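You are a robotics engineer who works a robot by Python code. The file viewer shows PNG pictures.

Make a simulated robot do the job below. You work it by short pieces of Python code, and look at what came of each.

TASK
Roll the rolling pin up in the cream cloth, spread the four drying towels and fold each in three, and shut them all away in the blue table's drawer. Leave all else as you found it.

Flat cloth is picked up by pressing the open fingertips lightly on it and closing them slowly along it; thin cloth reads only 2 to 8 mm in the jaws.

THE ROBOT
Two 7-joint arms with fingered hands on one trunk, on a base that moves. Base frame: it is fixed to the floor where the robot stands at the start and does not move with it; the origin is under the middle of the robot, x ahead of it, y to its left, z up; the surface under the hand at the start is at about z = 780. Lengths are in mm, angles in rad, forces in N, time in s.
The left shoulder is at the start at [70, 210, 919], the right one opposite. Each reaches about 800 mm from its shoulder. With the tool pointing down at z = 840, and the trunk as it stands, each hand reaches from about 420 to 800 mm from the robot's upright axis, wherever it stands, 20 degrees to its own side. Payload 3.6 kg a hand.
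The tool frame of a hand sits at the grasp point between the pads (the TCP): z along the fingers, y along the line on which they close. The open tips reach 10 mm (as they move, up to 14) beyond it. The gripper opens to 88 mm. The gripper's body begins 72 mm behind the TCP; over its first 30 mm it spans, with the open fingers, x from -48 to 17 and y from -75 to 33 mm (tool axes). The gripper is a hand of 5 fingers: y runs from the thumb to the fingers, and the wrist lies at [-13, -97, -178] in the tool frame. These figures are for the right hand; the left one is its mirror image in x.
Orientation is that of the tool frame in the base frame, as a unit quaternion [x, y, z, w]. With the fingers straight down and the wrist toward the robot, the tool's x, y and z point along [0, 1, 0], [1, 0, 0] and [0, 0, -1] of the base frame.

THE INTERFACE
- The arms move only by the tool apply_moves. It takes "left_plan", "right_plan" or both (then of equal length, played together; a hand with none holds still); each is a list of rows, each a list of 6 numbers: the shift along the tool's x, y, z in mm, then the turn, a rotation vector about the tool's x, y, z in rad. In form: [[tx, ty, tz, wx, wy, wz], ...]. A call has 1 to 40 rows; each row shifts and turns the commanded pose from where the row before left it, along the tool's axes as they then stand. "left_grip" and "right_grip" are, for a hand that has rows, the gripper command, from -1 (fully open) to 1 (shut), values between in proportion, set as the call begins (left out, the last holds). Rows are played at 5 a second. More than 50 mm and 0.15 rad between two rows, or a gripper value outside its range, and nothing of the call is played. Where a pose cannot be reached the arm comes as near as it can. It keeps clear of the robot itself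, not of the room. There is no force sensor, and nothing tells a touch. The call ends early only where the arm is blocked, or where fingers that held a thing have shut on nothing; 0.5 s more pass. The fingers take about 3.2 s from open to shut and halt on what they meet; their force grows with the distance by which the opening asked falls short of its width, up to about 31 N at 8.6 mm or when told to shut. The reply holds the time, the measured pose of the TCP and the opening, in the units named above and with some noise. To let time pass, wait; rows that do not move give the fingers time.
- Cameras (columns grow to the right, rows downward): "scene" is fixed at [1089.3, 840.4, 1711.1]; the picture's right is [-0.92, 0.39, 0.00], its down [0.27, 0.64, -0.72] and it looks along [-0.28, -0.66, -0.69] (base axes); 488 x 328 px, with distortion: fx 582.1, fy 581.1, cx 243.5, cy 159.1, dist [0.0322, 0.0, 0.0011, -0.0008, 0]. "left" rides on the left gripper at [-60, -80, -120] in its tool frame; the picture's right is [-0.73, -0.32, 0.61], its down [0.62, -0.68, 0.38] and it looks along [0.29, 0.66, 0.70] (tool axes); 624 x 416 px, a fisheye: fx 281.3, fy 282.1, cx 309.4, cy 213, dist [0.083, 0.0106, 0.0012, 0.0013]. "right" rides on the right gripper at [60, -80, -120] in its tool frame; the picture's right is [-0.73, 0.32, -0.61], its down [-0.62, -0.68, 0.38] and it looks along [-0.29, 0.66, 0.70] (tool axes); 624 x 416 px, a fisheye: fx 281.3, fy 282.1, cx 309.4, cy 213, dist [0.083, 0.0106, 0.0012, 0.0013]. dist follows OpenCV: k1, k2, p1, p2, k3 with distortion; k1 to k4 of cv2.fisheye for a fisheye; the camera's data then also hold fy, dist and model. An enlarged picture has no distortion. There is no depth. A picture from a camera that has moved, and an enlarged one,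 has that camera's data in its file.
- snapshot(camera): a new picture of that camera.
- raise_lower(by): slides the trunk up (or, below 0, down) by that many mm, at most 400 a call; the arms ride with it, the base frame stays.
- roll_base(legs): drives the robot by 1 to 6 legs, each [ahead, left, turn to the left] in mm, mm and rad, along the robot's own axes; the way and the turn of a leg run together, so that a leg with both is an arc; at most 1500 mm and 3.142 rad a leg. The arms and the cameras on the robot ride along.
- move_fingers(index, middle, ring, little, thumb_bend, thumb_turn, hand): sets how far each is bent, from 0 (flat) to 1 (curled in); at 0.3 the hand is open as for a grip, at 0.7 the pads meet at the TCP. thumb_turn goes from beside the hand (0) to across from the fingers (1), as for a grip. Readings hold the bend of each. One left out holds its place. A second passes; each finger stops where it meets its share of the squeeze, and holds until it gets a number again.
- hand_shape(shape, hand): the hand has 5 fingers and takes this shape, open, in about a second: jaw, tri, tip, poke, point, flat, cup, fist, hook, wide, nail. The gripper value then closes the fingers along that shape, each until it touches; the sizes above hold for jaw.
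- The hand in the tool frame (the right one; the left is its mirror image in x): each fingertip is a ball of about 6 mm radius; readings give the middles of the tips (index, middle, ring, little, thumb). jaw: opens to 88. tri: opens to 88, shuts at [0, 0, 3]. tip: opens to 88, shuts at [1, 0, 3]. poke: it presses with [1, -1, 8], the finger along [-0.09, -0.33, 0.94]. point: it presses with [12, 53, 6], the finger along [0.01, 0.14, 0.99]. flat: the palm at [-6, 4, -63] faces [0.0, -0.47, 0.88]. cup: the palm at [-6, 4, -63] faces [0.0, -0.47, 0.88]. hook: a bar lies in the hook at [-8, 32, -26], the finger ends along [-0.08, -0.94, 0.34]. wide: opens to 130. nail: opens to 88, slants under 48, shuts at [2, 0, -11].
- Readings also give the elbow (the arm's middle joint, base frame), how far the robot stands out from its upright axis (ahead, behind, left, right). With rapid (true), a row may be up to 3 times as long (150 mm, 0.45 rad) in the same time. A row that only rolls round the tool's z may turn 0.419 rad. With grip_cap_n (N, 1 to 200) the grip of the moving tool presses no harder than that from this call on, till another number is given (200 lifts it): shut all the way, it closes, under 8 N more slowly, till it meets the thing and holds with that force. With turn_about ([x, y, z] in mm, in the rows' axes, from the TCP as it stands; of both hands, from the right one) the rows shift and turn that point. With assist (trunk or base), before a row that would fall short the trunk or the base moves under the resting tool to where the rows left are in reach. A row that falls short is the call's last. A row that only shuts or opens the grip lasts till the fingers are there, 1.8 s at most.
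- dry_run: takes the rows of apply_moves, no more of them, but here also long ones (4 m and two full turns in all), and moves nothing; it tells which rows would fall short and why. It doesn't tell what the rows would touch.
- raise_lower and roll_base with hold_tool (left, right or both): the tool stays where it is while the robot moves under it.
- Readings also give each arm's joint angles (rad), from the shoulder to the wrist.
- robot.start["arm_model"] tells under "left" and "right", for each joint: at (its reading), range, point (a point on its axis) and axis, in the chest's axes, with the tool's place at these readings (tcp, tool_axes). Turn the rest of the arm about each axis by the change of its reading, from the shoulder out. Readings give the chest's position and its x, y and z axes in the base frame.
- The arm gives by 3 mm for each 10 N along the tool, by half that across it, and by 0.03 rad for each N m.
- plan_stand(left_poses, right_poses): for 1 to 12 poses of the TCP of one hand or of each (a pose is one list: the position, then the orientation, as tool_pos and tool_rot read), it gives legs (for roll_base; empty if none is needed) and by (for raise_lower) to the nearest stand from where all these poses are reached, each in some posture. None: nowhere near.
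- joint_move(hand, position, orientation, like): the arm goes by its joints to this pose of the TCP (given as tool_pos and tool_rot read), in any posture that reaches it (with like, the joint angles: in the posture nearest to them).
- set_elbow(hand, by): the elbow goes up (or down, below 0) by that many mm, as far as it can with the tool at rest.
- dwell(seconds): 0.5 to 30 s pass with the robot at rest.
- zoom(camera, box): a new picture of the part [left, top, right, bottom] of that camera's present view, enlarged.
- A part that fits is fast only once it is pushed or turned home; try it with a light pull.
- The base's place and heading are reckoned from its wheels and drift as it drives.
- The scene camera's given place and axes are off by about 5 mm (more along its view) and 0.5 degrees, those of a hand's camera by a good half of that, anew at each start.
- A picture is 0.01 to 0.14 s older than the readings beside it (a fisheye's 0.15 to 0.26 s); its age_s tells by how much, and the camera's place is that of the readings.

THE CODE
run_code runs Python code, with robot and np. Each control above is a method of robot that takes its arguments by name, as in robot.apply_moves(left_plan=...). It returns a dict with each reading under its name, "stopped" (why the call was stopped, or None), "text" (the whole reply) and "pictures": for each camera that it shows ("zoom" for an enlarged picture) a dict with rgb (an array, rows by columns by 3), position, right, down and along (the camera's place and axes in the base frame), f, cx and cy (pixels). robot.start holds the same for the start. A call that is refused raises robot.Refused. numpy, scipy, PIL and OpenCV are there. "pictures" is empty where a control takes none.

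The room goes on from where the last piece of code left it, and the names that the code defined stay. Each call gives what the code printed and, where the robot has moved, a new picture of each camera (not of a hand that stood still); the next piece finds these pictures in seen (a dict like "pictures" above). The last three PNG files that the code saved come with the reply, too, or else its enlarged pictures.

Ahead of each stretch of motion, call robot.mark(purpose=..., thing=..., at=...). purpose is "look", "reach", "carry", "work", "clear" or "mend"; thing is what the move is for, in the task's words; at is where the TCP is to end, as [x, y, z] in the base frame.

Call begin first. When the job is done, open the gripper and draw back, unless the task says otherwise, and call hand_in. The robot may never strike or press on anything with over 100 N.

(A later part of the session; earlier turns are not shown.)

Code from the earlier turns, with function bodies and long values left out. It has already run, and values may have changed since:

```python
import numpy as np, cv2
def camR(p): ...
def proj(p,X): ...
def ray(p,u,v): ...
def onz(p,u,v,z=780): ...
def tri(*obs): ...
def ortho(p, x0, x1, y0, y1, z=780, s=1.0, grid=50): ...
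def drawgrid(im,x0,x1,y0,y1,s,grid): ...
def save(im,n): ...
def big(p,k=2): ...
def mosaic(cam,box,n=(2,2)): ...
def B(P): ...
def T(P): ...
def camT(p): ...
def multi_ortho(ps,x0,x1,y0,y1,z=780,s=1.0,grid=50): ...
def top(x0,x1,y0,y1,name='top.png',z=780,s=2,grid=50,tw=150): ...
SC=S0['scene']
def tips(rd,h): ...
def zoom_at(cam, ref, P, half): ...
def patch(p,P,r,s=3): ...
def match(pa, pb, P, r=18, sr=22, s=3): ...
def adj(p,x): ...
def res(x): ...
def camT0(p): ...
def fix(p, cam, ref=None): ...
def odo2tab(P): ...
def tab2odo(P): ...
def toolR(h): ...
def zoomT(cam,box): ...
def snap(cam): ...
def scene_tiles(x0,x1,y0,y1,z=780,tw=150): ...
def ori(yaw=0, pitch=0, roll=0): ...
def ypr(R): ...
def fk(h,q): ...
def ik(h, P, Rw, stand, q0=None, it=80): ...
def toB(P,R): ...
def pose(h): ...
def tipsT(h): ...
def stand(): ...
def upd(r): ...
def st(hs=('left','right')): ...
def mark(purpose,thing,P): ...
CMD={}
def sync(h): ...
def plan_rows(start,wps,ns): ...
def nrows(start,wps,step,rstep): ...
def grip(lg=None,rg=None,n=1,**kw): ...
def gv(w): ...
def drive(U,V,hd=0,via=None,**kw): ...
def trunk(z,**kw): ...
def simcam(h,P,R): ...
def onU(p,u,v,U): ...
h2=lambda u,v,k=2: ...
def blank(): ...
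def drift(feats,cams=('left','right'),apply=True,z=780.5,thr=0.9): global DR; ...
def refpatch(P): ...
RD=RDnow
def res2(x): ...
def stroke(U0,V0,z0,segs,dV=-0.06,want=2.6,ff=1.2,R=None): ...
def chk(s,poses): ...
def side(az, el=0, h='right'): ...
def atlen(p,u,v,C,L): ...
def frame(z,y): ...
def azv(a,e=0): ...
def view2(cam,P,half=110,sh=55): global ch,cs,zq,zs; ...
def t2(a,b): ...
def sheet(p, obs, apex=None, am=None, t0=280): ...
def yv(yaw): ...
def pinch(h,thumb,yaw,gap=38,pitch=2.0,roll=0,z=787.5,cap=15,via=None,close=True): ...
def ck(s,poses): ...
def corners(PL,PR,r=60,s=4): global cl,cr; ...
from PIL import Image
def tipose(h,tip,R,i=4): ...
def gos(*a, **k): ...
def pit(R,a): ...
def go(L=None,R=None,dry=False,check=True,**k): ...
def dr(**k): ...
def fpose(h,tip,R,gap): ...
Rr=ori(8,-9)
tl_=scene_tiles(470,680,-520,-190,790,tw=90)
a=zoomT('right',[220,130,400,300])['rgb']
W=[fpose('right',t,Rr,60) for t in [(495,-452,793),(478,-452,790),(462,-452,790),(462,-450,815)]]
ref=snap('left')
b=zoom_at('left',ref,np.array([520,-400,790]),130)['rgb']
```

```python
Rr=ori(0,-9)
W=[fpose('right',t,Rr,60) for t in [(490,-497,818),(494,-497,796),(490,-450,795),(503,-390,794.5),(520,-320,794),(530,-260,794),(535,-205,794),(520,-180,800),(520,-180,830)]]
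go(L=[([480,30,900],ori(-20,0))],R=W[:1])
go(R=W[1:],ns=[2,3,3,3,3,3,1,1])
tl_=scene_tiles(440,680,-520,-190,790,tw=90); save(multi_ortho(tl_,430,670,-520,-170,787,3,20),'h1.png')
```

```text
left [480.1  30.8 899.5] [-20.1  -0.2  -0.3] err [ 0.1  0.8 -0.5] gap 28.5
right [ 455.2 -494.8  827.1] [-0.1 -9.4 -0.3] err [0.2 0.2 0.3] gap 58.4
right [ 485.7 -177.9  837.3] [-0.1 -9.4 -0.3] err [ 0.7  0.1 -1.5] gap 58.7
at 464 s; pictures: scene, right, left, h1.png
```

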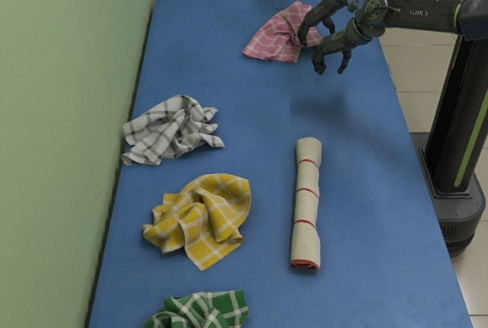

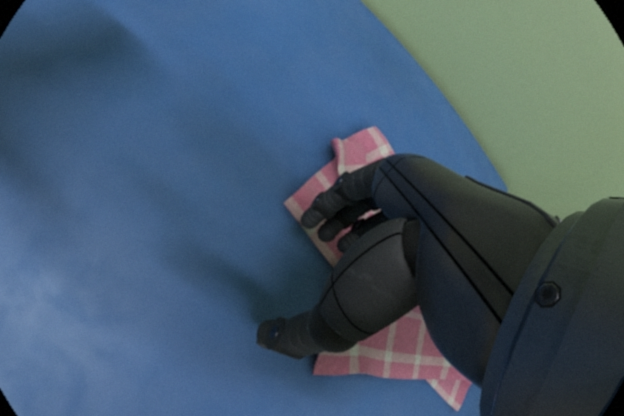

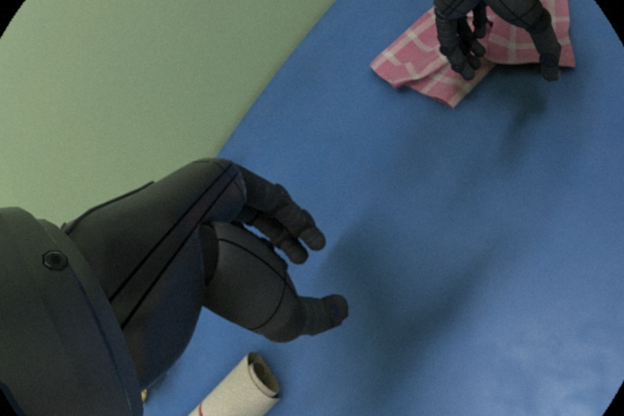

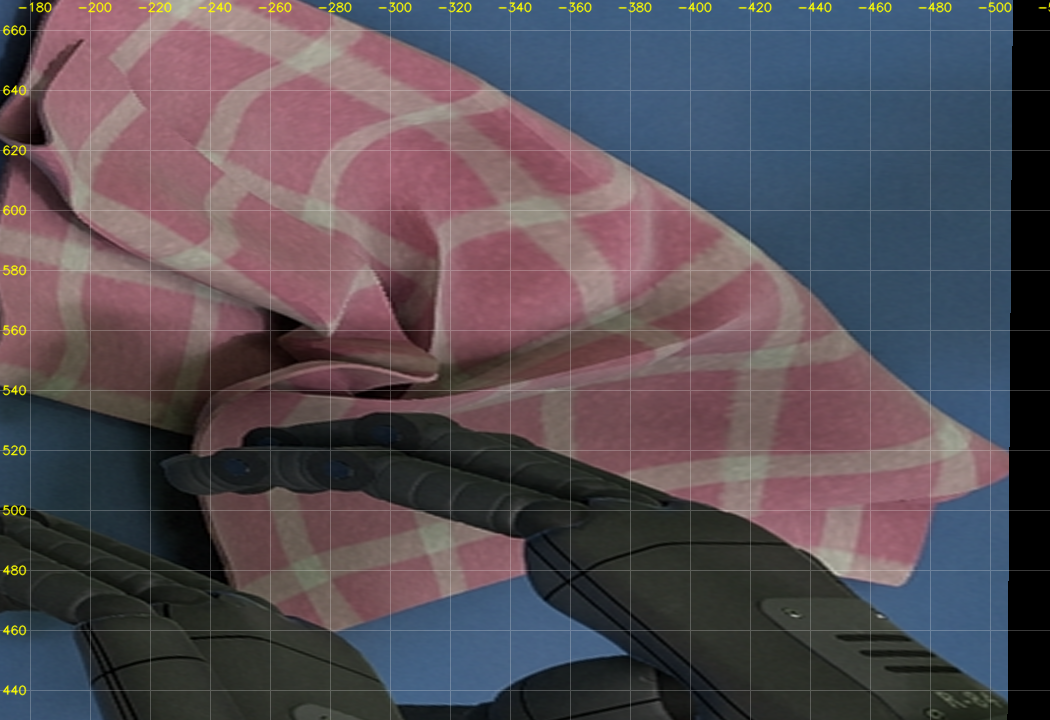

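```python
top(380,780,-560,-100,'pk_top5.png',z=786,s=2.5,grid=50,tw=90)
pr=snap('right'); save(ortho(pr,400,760,-560,-100,786,2.5,50),'o1.png')
b=zoomT('scene',[235,0,335,68])['rgb']; Image.fromarray(b).resize((976,656),Image.LANCZOS).save('z3.png')
```

```text
at 464 s; pictures: pk_top5.png, o1.png, z3.png
```

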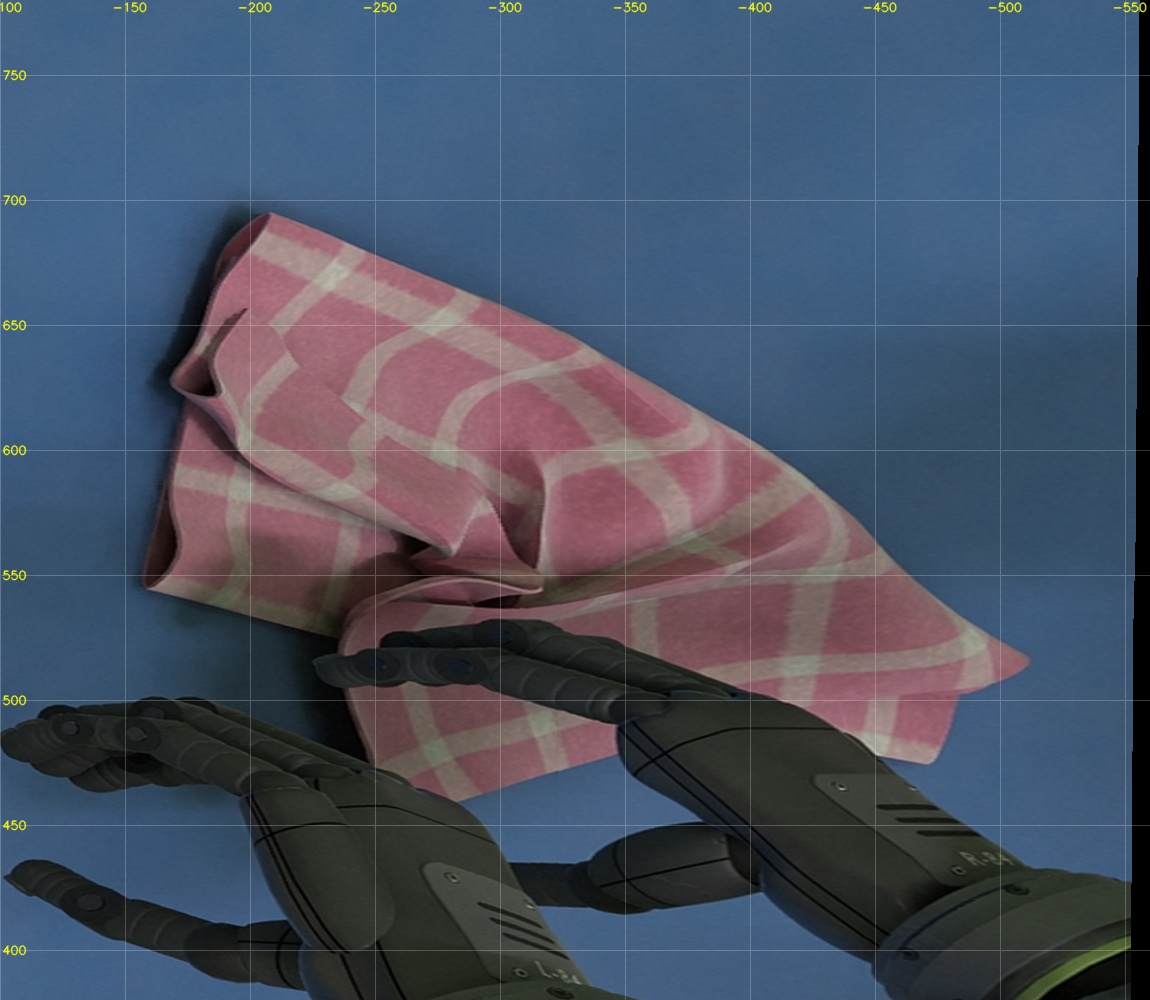

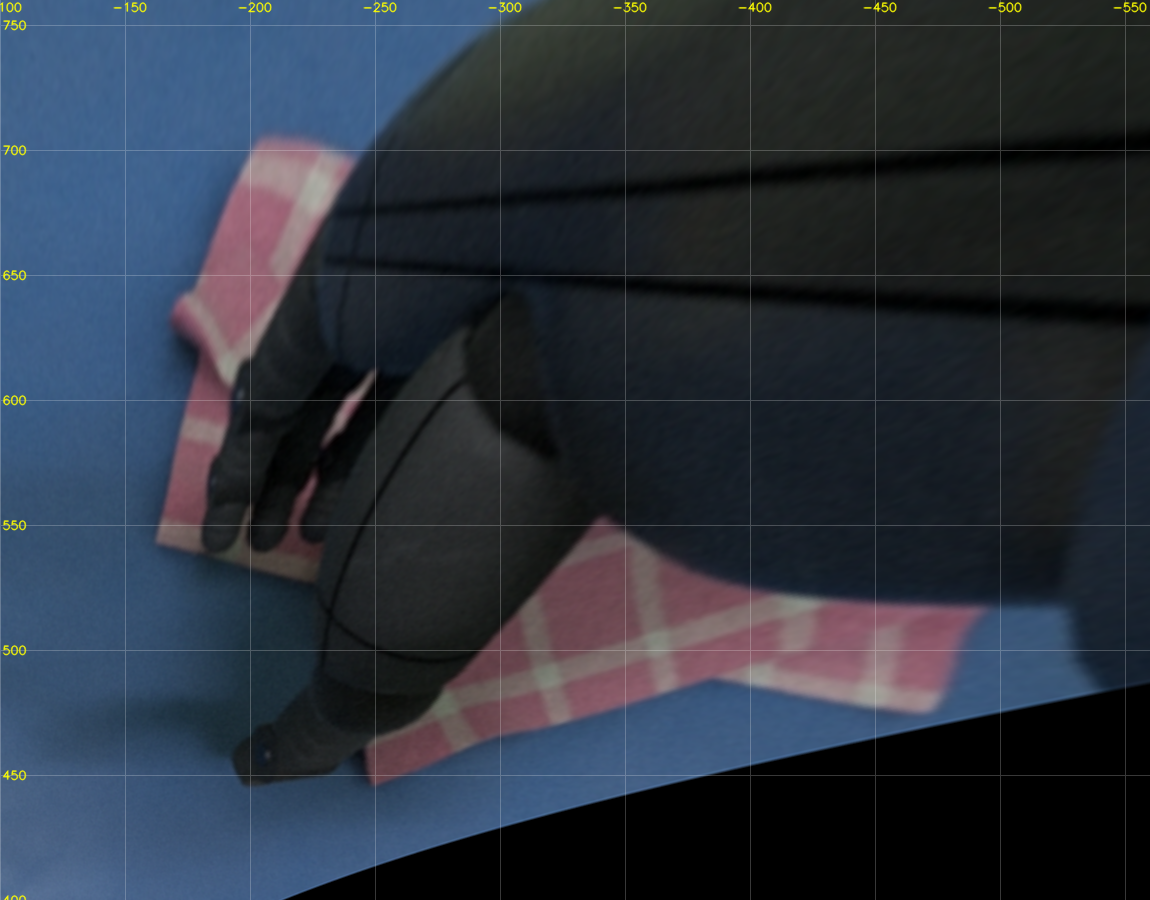

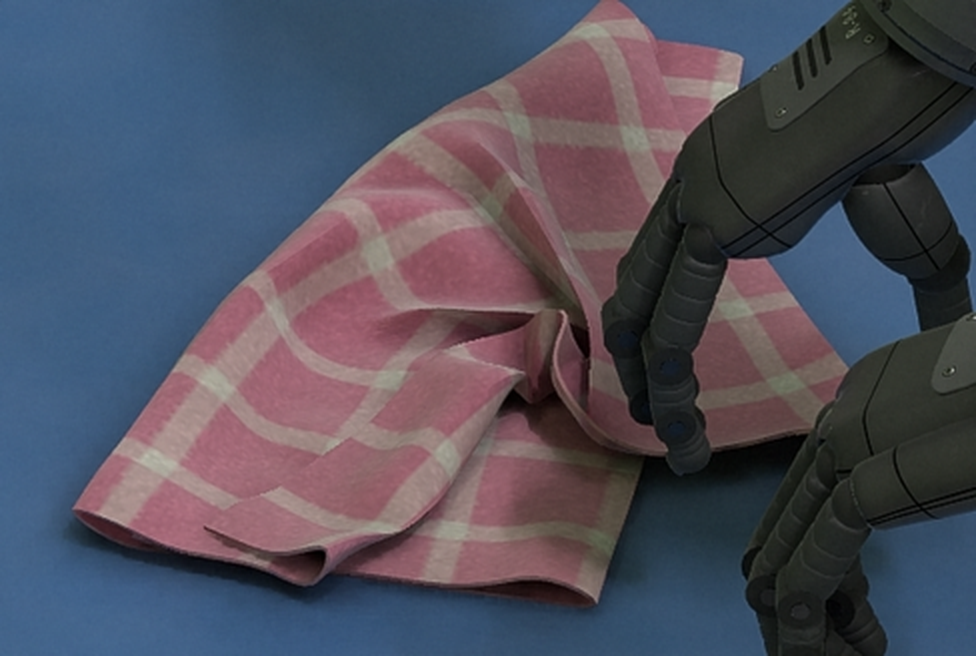

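```python
PR,RR=pinch('right',(458,-255),-28,gap=38,pitch=2.2,z=788.3)
mark('mend','pink drying towel',PR)
go(R=[(PR+[0,20,50],ori(-15,0)),(PR+[0,0,26],RR)],rg=gv(38),ns=[3,3])
st(['right']); print(tipsT('right').round(1))
pr=snap('right'); pl=snap('left')
save(np.hstack([ortho(pr,420,560,-330,-200,782,4,10),multi_ortho(scene_tiles(420,560,-330,-200,782,tw=90),420,560,-330,-200,782,4,10)]),'o1.png')
save(zoom_at('left',pl,np.array([560,-240,795]),150)['rgb'],'z2.png')
```

```text
right [ 480.5 -266.8  813.5] [-28.1   2.2  -0.3] err [ 0.4 -0.1 -0.8] gap 37.5
right [ 480.5 -266.8  813.5] [-28.1   2.2  -0.3] gap 37.5 q [ 1.66 -0.14 -2.4   1.97  0.99 -1.41  2.83]
stand [ 103.  -261.6   -0.  1198. ] t 465.7
[[ 503.9 -273.4  811.6]
 [ 497.1 -286.7  811.6]
 [ 492.4 -299.5  815.2]
 [ 486.6 -311.3  824.7]
 [ 458.6 -255.5  811.2]]
at 466 s; pictures: scene, right, o1.png, z2.png
```

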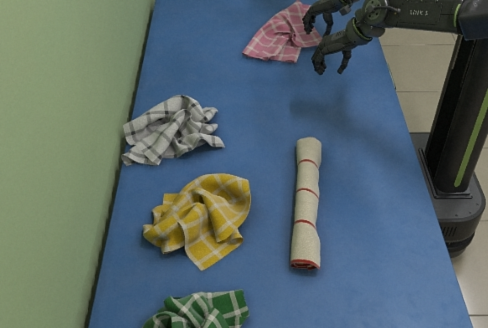

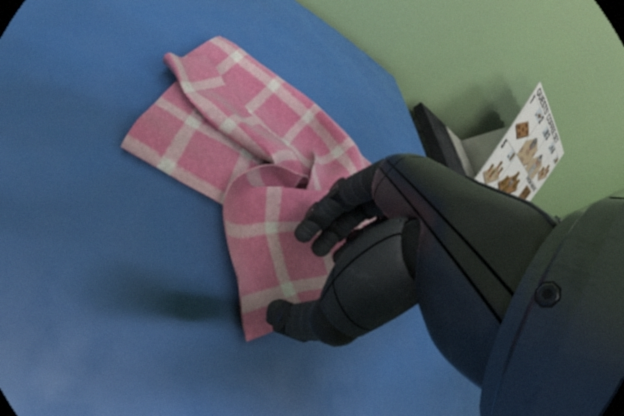

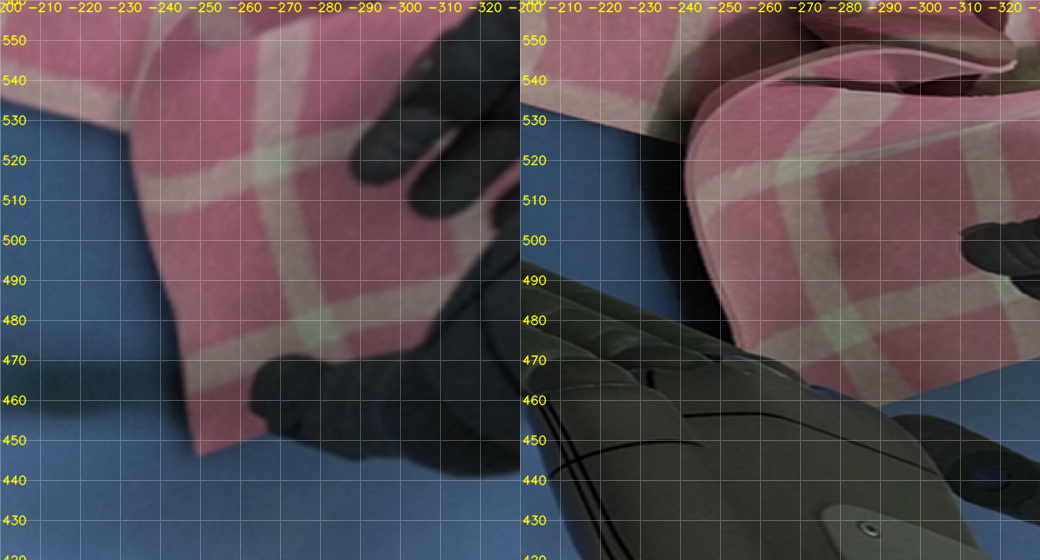

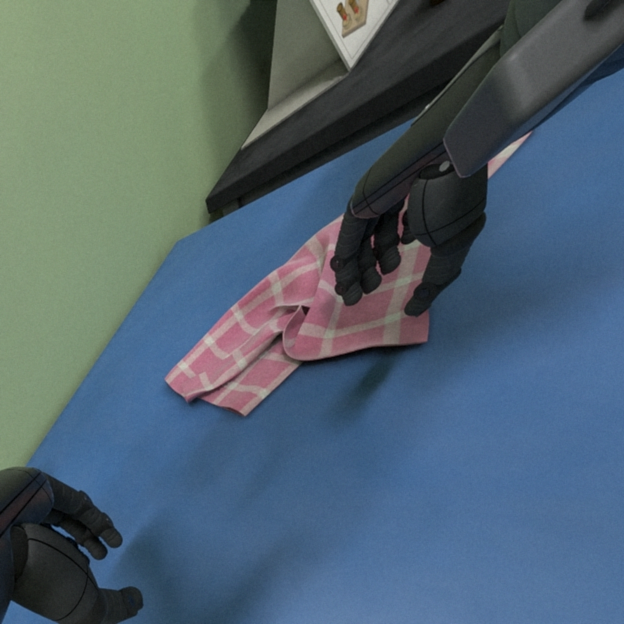

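```python
PR,RR=pinch('right',(457,-258),-22,gap=40,pitch=1.8,z=788.6)
y=np.r_[yv(-22)[:2],0]
print(dr(R=[(PR,RR),(PR+y*14+[0,0,-1.3],RR)]))
go(R=[(PR+[0,0,6],RR),(PR,RR)],rg=gv(40),ns=[2,1],hold=1)
print(tipsT('right').round(1))
gos(R=(PR+y*14+[0,0,-1.3],RR),rg=gv(14),ns=[5],hold=1,grip_cap_n=15)
print(np.round(RD['right_fingertips'],1))
a=zoomT('right',[194,180,374,350])['rgb']; pl=snap('left'); b=zoom_at('left',pl,pose('right')[0],60)['rgb']; save(np.hstack([a,b]),'z1.png')
```

```text
every row is in reach
right [ 481.3 -267.7  790.9] [-21.9   1.4  -0.2] err [0.2 0.1 2.3] gap 40.0
[[ 506.8 -272.5  788.6]
 [ 501.4 -285.   787.8]
 [ 497.1 -298.5  791.4]
 [ 493.9 -311.4  801.7]
 [ 456.2 -257.3  788.2]]
right [ 495.3 -273.5  789.1] [-21.9   1.8  -0.2] err [ 1.2 -0.6  1.8] gap 8.7
[[  5.1   5.2   2.1]
 [ -9.4   6.6   2.4]
 [-23.    5.4  -0.2]
 [-36.3   6.4  -9.5]
 [  1.2  -5.    0.3]]
at 469 s; pictures: scene, right, z1.png
```

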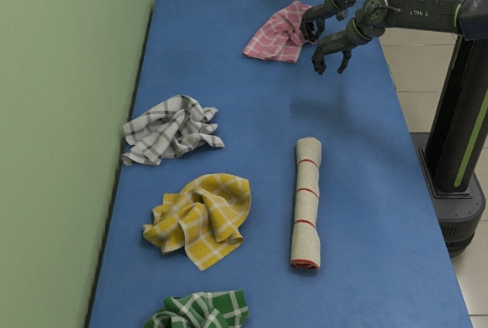

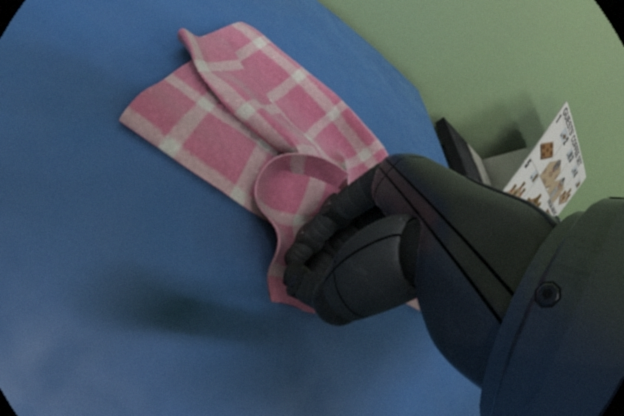

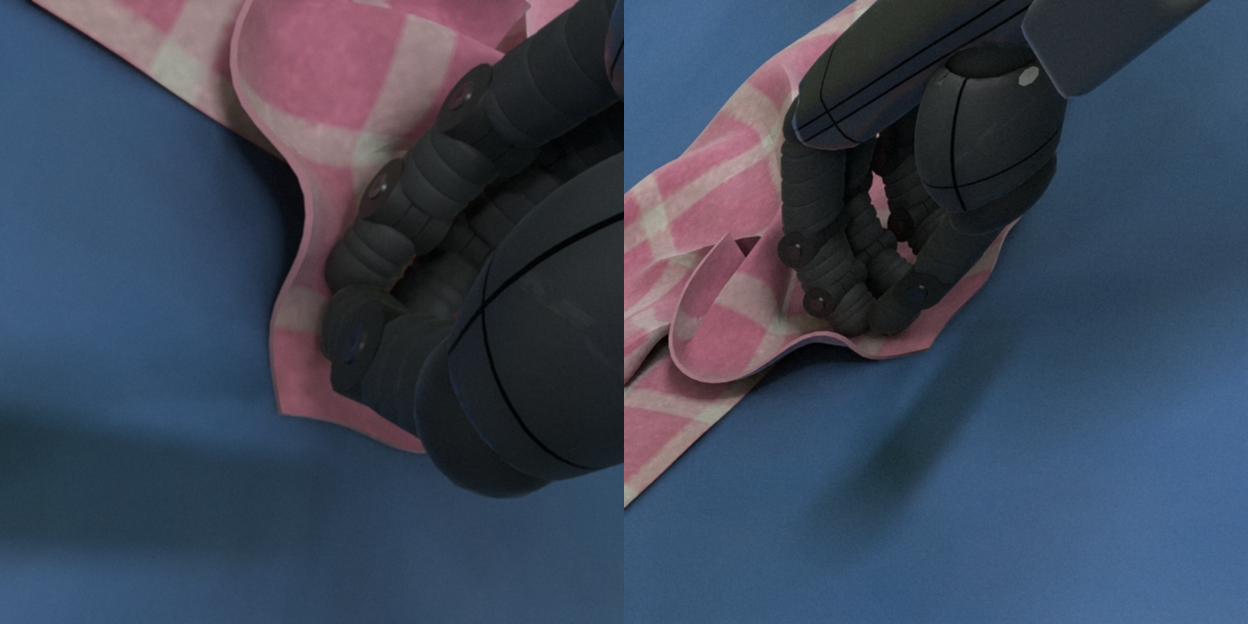

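```python
P1=CMD['right'][0]
gos(R=[(P1+[0,0,16],RR),(np.array([478,-278,815.]),ori(8,1))],rg=gv(50),ns=[2,5],grip_cap_n=200)
st(['right']); print(tipsT('right').round(1))
pr=snap('right'); pl=snap('left')
save(np.hstack([ortho(pr,420,560,-340,-210,782,4,10),multi_ortho(scene_tiles(420,560,-340,-210,782,tw=90),420,560,-340,-210,782,4,10)]),'o1.png')
save(zoom_at('left',pl,np.array([500,-270,795]),70)['rgb'],'z2.png')
```

```text
right [ 478.5 -277.7  814.9] [ 7.7  0.7 -0.6] err [ 0.5  0.3 -0.1] gap 49.9
right [ 478.5 -277.7  814.9] [ 7.7  0.7 -0.6] gap 49.9 q [ 1.6   0.18 -2.38  2.16  0.45 -1.29  2.3 ]
stand [ 103.  -261.6   -0.  1196. ] t 471.1
[[ 509.2 -268.4  811.4]
 [ 511.1 -282.5  811.3]
 [ 512.1 -296.3  815.4]
 [ 516.1 -309.4  825.6]
 [ 447.4 -282.4  811.9]]
at 471 s; pictures: scene, right, o1.png, z2.png
```

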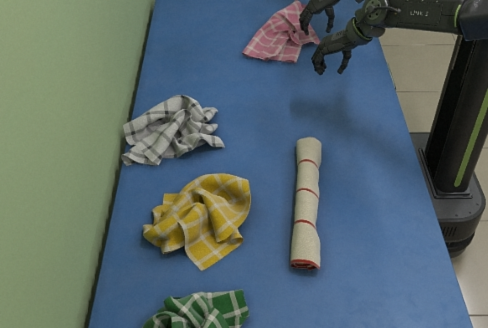

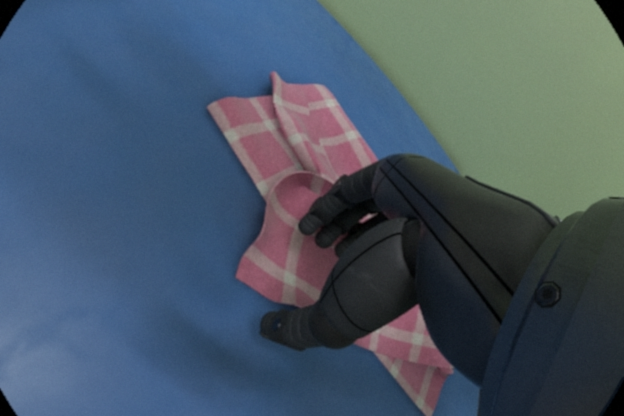

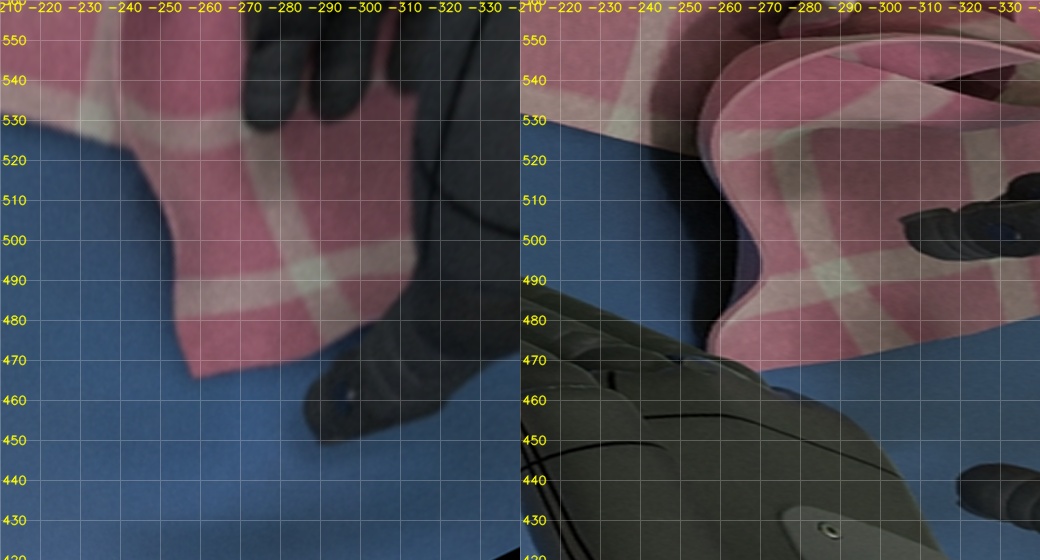

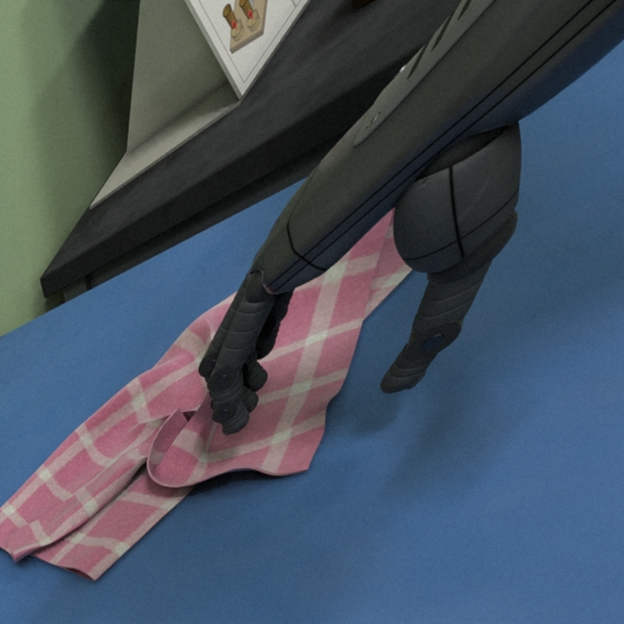

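```python
PR,RR=pinch('right',(460,-279),8,gap=36,pitch=0.8,z=787.3)
go(R=[(PR+[0,0,14],RR),(PR,RR)],rg=gv(36),ns=[3,2],hold=1)
print(tipsT('right').round(1))
gos(R=(PR+[0,0,-1],ori(8,2)),rg=gv(12),ns=[5],hold=1,grip_cap_n=15)
print(np.round(RD['right_fingertips'],1))
a=zoomT('right',[194,180,374,350])['rgb']; pl=snap('left'); b=zoom_at('left',pl,pose('right')[0],60)['rgb']; save(np.hstack([a,b]),'z1.png')
```

```text
right [ 484.2 -275.9  790. ] [ 7.7  0.8 -0.5] err [ 0.4 -0.3  2.7] gap 36.6
[[ 506.4 -268.3  788.3]
 [ 508.6 -281.9  787.1]
 [ 511.9 -295.6  790.6]
 [ 515.8 -307.6  800.1]
 [ 460.2 -280.   787.4]]
right [ 484.5 -274.9  789.3] [ 7.9  1.8 -0.2] err [0.7 0.8 3. ] gap 10.6
[[  5.2   9.1   2.6]
 [ -8.9  10.7   3.5]
 [-22.6   7.1   0.7]
 [-36.2   9.6 -10.3]
 [  0.9  -3.5  -1. ]]
at 475 s; pictures: scene, right, z1.png
```

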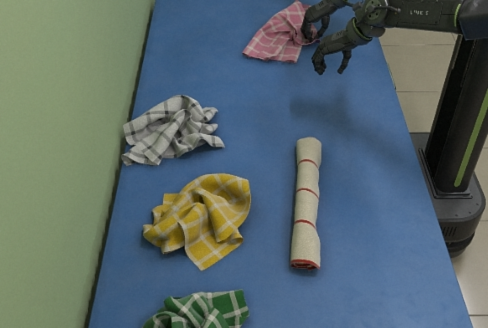

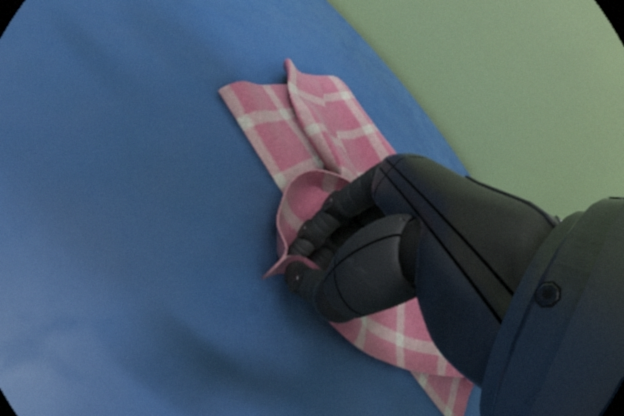

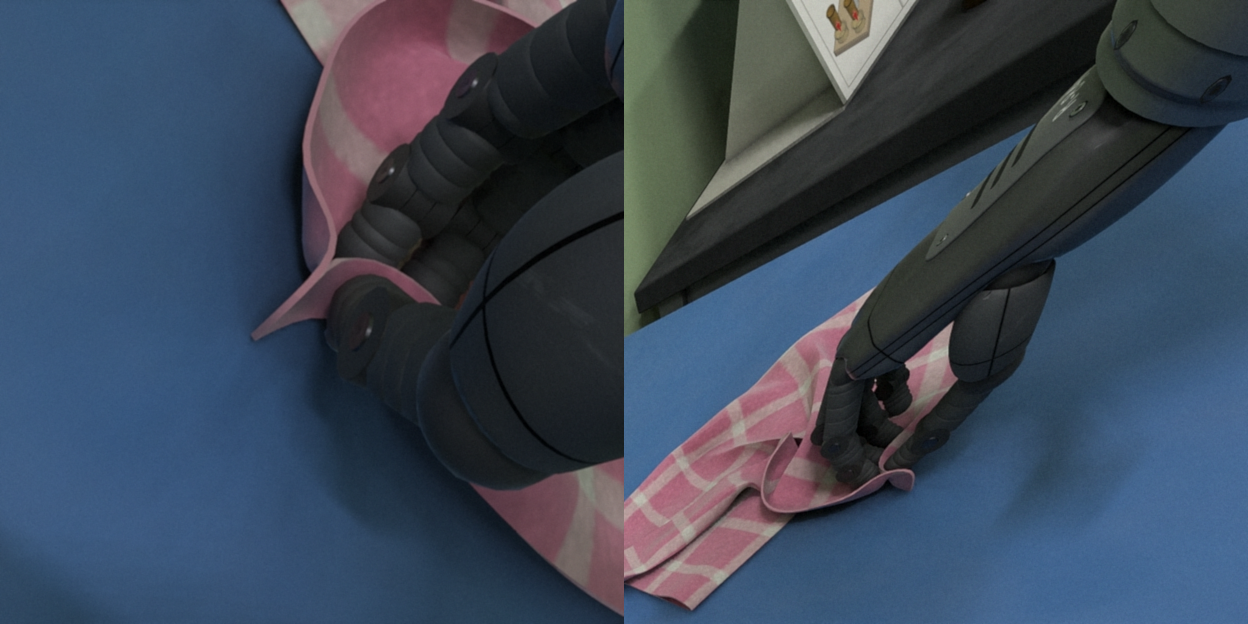

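```python
try: grip(rg=1,n=3,grip_cap_n=15)
except Exception as e: print(e)
print(np.round(RD['right_fingertips'],1))
mark('mend','pink drying towel',[660,-500,905])
gos(R=[([490,-290,830],ori(15,2)),([520,-380,890],ori(40,2)),([600,-470,915],ori(60,2))],ns=[2,5,5])
st(['right'])
top(400,780,-560,-120,'pk_top5.png',z=786,s=2,grid=50,tw=90)
```

```text
gaps 28.5 6.9
[[  5.9   7.1   2.3]
 [ -9.1   8.3   2.2]
 [-23.5   4.8   1.5]
 [-36.    6.1  -9.5]
 [  0.7  -3.7   1. ]]
right [ 599.9 -469.5  915.1] [60.   1.5  0. ] err [-0.1  0.5  0.1] gap 6.2
right [ 599.9 -469.5  915.1] [60.   1.5  0. ] gap 6.2 q [ 1.84  1.03 -2.27  1.83  2.   -0.47 -0.61]
stand [ 103.  -261.6   -0.  1195.8] t 479.9
at 480 s; pictures: scene, right, pk_top5.png
```

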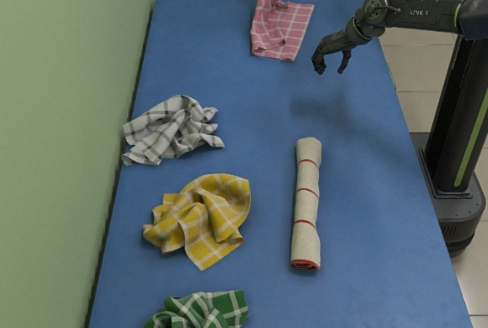

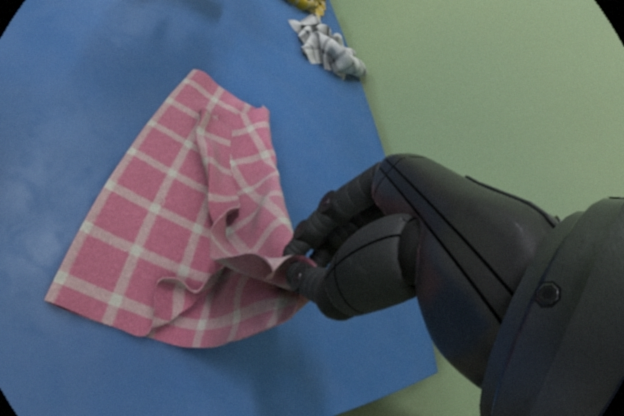

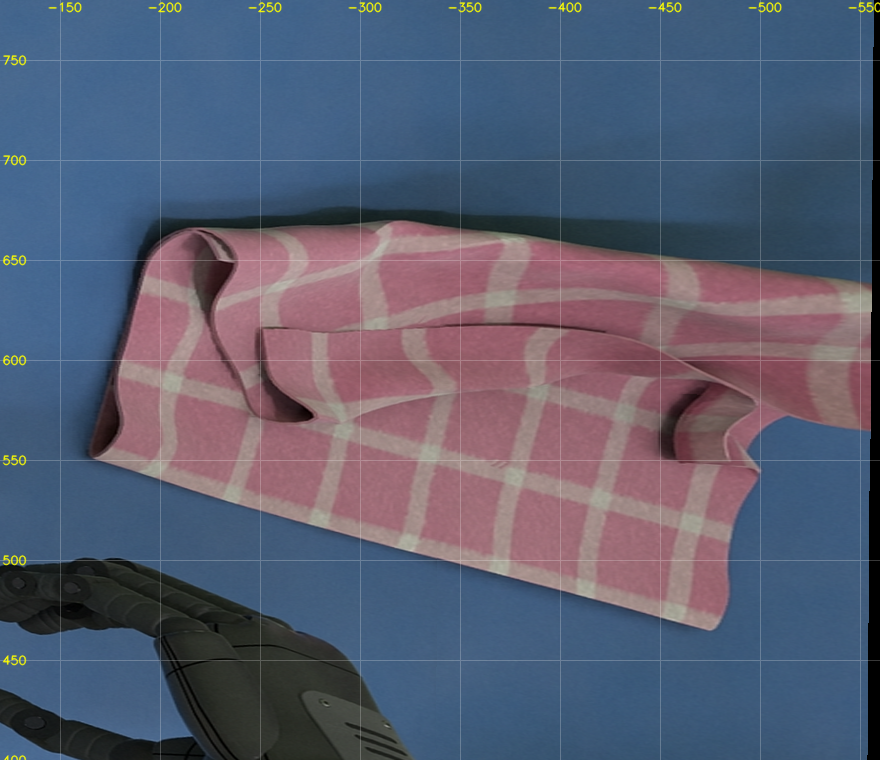

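```python
mark('mend','pink drying towel',[590,-205,860])
go(L=[([560,-120,890],ori(-25,0)),([590,-200,862],ori(-25,0))],lg=gv(40))
st(['left'])
pl=snap('left'); pr=snap('right')
Pq=np.array([605,-235,797.])
zl=zoom_at('left',pl,Pq,60); zr=zoom_at('right',pr,Pq,60); zs=zoom_at('scene',fix(SC,'scene'),Pq,60)
save(zl['rgb'],'z1.png'); save(zr['rgb'],'z2.png'); save(zs['rgb'],'z3.png')
```

```text
left [ 589.8 -199.5  861.5] [-25.1  -0.1  -0.1] err [-0.2  0.5 -0.5] gap 38.6
left [ 589.8 -199.5  861.5] [-25.1  -0.1  -0.1] gap 38.6 q [ 1.46  0.63 -1.96  1.96  0.62 -0.9   1.32]
stand [ 103.  -261.6   -0.  1198.2] t 482.7
at 483 s; pictures: scene, left, z1.png, z2.png, z3.png
```

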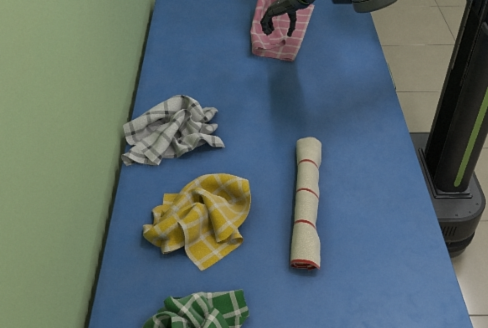

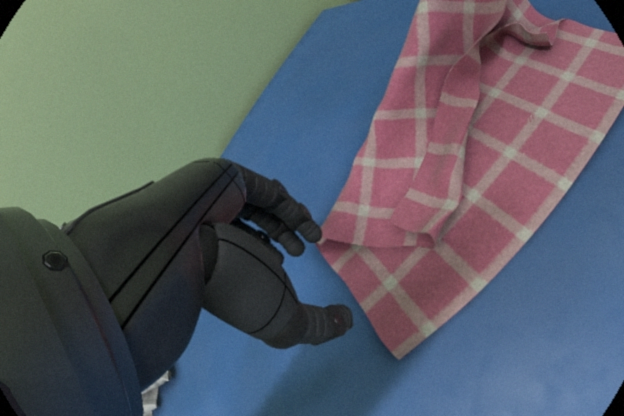

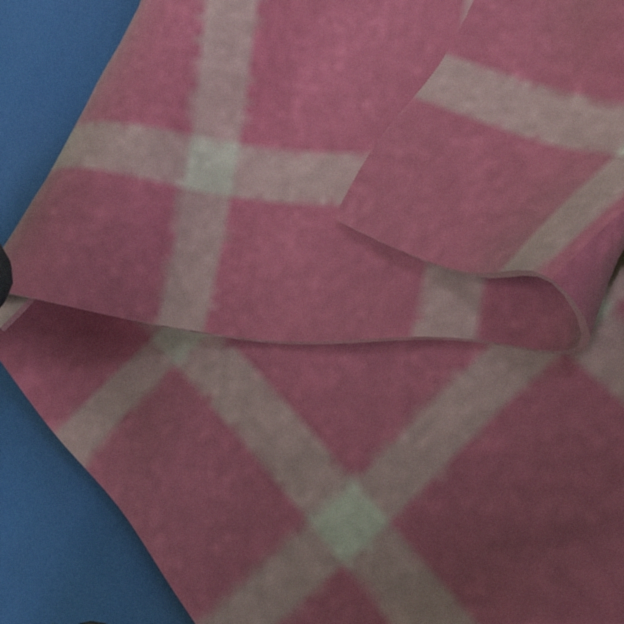

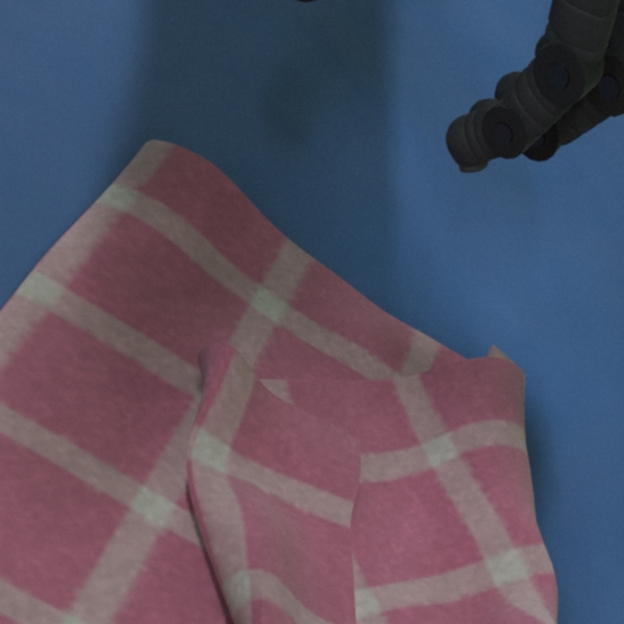

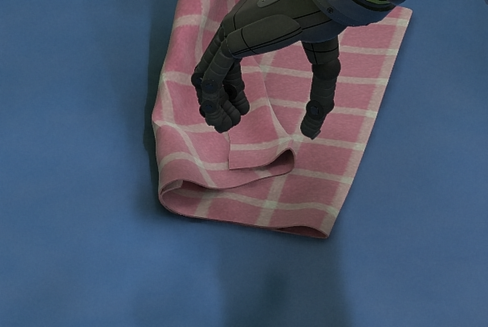

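```python
print(tri((zl,338,222),(zr,361,447),(zs,229,170)))
print(tri((zl,530,272),(zr,232,345),(zs,287,149)))
print(tri((zl,210,166),(zr,441,451)))
print(tri((zl,430,78),(zr,354,510)))
print(tri((zl,350,520),(zr,268,303)))
```

```text
(array([ 615.7, -252.9,  782.8]), [1.6, 1.2, 1.1])
(array([ 574.6, -254.3,  799.8]), [0.6, 0.8, 0.5])
(array([ 638.3, -249.9,  789.6]), [0.2, 0.2])
(array([ 613.7, -279.6,  784.3]), [0.7, 0.7])
(array([ 587.9, -211. ,  780.3]), [0.1, 0.1])
at 483 s; pictures: none, as the robot has not moved
```

```python
RL=ori(-8,0.5); PL=np.array([583,-268,795.])
go(L=[(PL+[0,10,30],RL),(PL,RL)],lg=gv(44),ns=[3,3])
print(tipsT('left').round(1))
gos(L=(PL+[0,0,-1],ori(-8,1.5)),lg=gv(12),ns=[6],hold=1,grip_cap_n=15)
print(np.round(RD['left_fingertips'],1))
a=zoomT('left',[250,180,430,350])['rgb']; pr=snap('right'); b=zoom_at('right',pr,pose('left')[0],60)['rgb']; save(np.hstack([a,b]),'z1.png')
save(zoom_at('scene',fix(SC,'scene'),pose('left')[0],60)['rgb'],'z3.png')
```

```text
left [ 583.1 -268.3  795.3] [-7.9  0.5 -0.3] err [ 0.1 -0.3  0.3] gap 43.0
[[ 608.7 -277.4  792.4]
 [ 612.2 -263.7  792.9]
 [ 613.8 -249.6  795.2]
 [ 617.5 -236.7  805.9]
 [ 555.9 -264.7  791.6]]
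left [ 583.2 -267.8  793.6] [-8.   1.4 -0.1] err [ 0.2  0.2 -0.4] gap 8.5
[[-5.4  8.7  3. ]
 [ 8.9  8.3  2.9]
 [22.5  6.3 -0.9]
 [36.1  7.  -9.8]
 [-0.5 -5.6  1.2]]
at 487 s; pictures: scene, left, z1.png, z3.png
```

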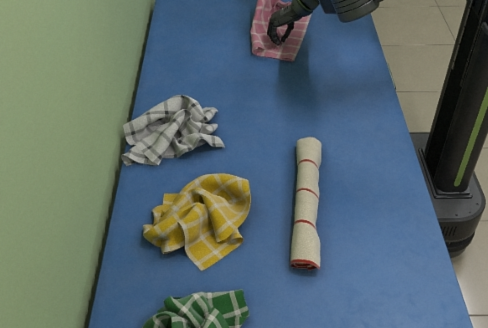

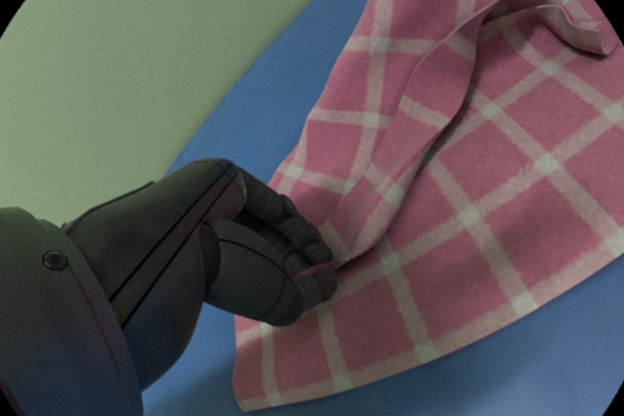

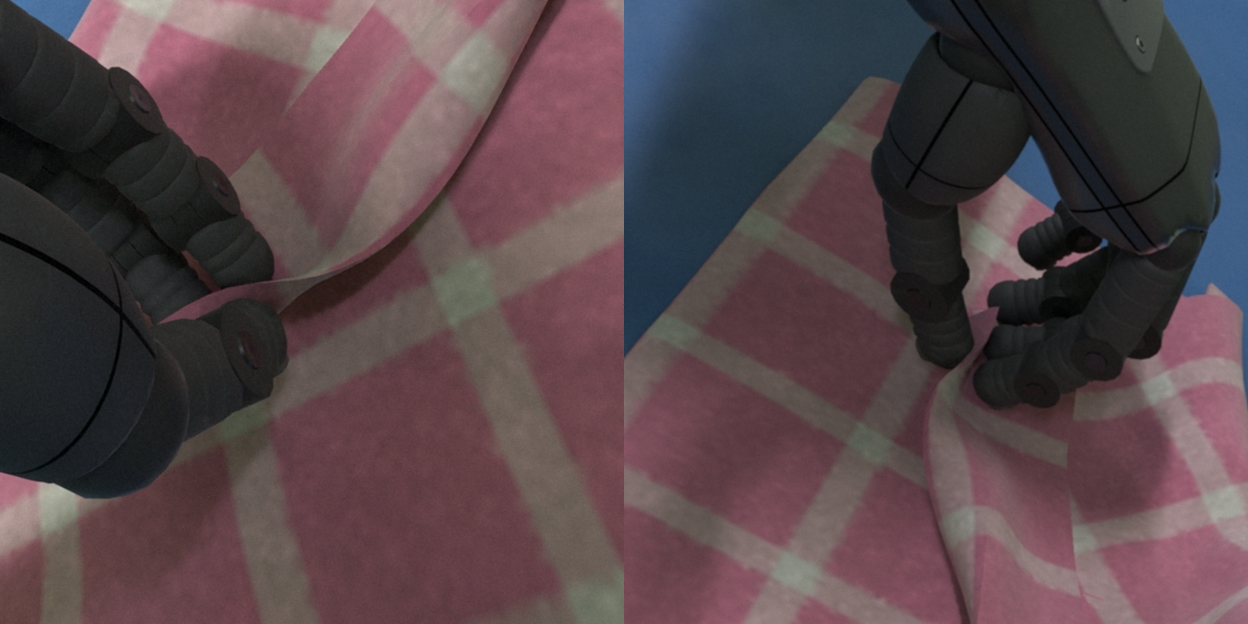

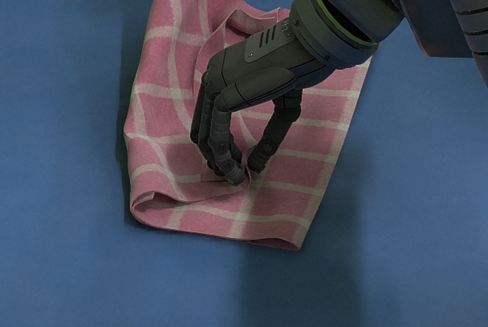

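```python
try: grip(lg=1,n=3,grip_cap_n=15)
except Exception as e: print(e)
mark('mend','pink drying towel',[450,-225,1200])
gos(L=[([590,-260,830],ori(-10,1.5)),([600,-225,890],ori(-15,1.5))],R=[([605,-485,918],ori(58,2)),([610,-500,925],ori(55,2))],ns=[2,2])
print(RD['left_finger_gap'])
L_=[([560,-225,1050],ori(-20,5)),([470,-225,1205],ori(-25,10))]
R_=[([560,-505,1086],ori(45,5)),([470,-505,1241],ori(35,10))]
print(dr(L=L_,R=R_))
```

```text
gaps 3.7 6.2
left [ 600.6 -224.9  890. ] [-15.    1.4  -0. ] err [ 0.6  0.1 -0. ] gap 0.0
right [ 610.3 -500.2  925. ] [55.   1.4  0.1] err [ 0.3 -0.2 -0. ] gap 6.0
0.0
every row is in reach
at 490 s; pictures: scene, right, left
```

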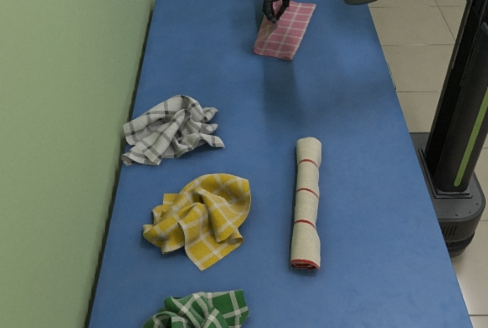

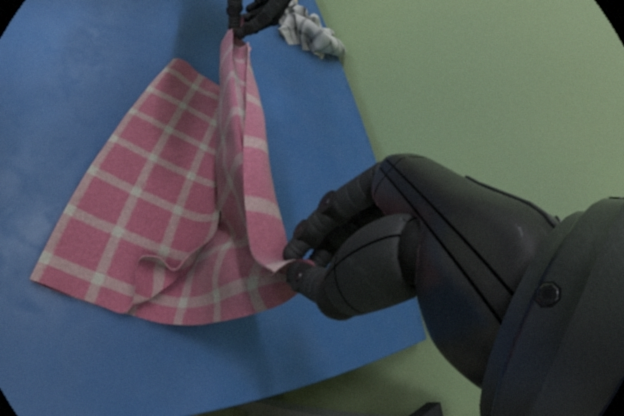

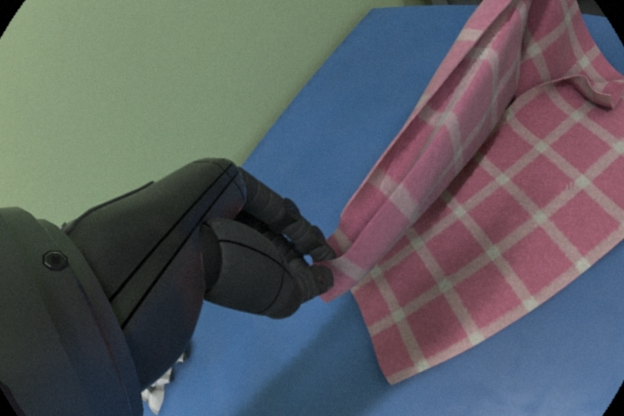

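```python
gos(L=L_,R=R_,step=35)
st()
b=zoomT('scene',[230,0,380,100])['rgb']; Image.fromarray(b).resize((976,656),Image.LANCZOS).save('z3.png')
```

```text
left [ 470.8 -223.9 1204.9] [-25.   10.   -0.4] err [ 0.8  1.1 -0.1] gap 0.0
right [ 471.1 -503.  1241.4] [34.8  9.8  0. ] err [1.1 2.  0.4] gap 6.0
left [ 470.8 -223.9 1204.9] [-25.   10.   -0.4] gap 0.0 q [ 2.36  0.73 -1.64  2.39  1.51 -1.2   1.36]
right [ 471.1 -503.  1241.4] [34.8  9.8  0. ] gap 6.0 q [ 2.55  1.47 -1.77  2.26  1.94 -1.31  0.3 ]
stand [ 103.  -261.6   -0.  1197.6] t 492.6
at 493 s; pictures: scene, right, left, z3.png
```

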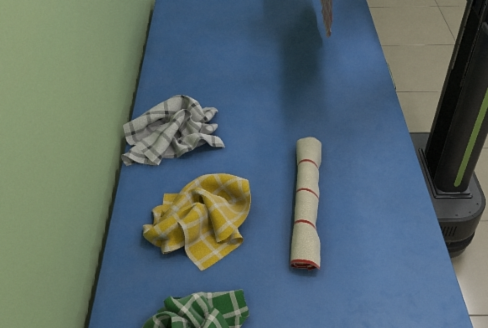

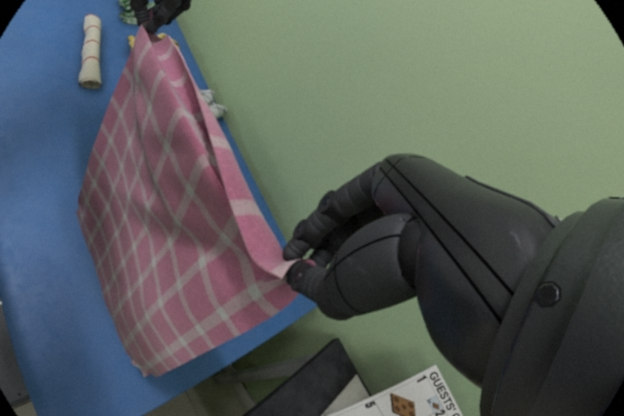

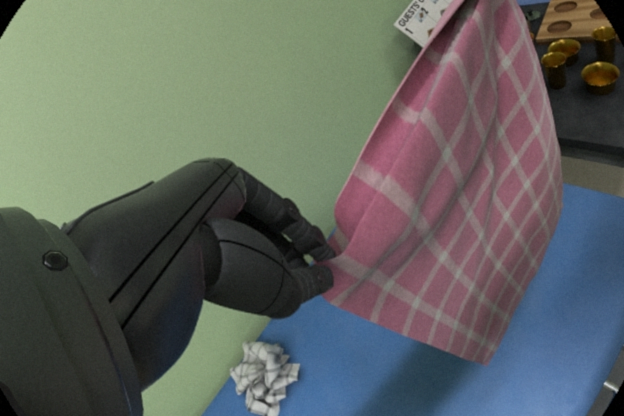

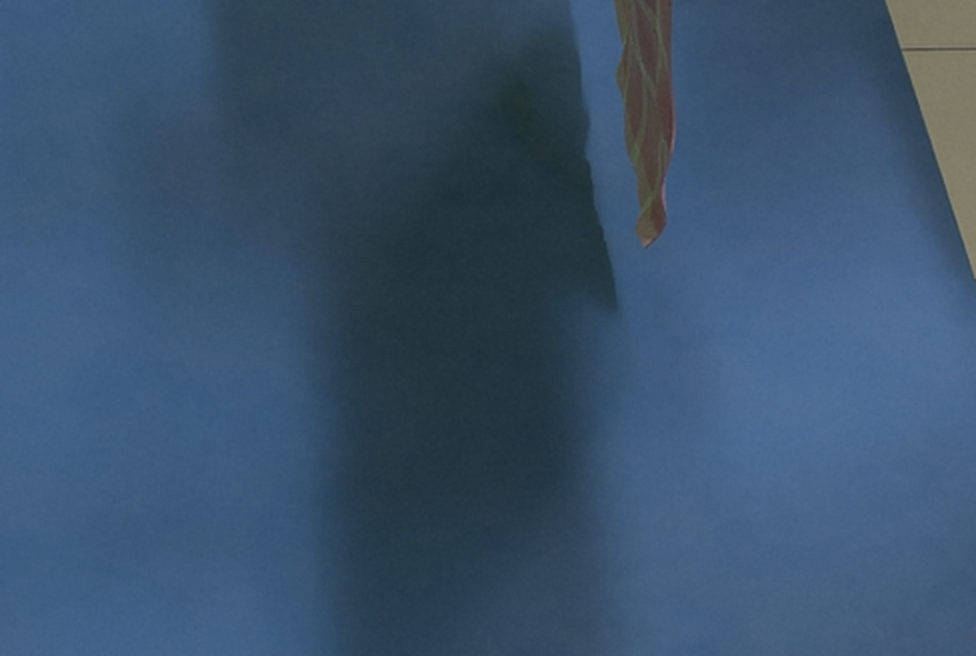

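```python
pl=snap('left'); pr=snap('right')
zs_=[]
for Pq in ([470,-215,820],[470,-520,820]):
    a=zoom_at('left',pl,np.array(Pq,float),90); b=zoom_at('right',pr,np.array(Pq,float),90); zs_+= [a,b]
save(np.vstack([np.hstack([zs_[0]['rgb'],zs_[1]['rgb']]),np.hstack([zs_[2]['rgb'],zs_[3]['rgb']])]),'z1.png')
```

```text
at 496 s; pictures: z1.png
```

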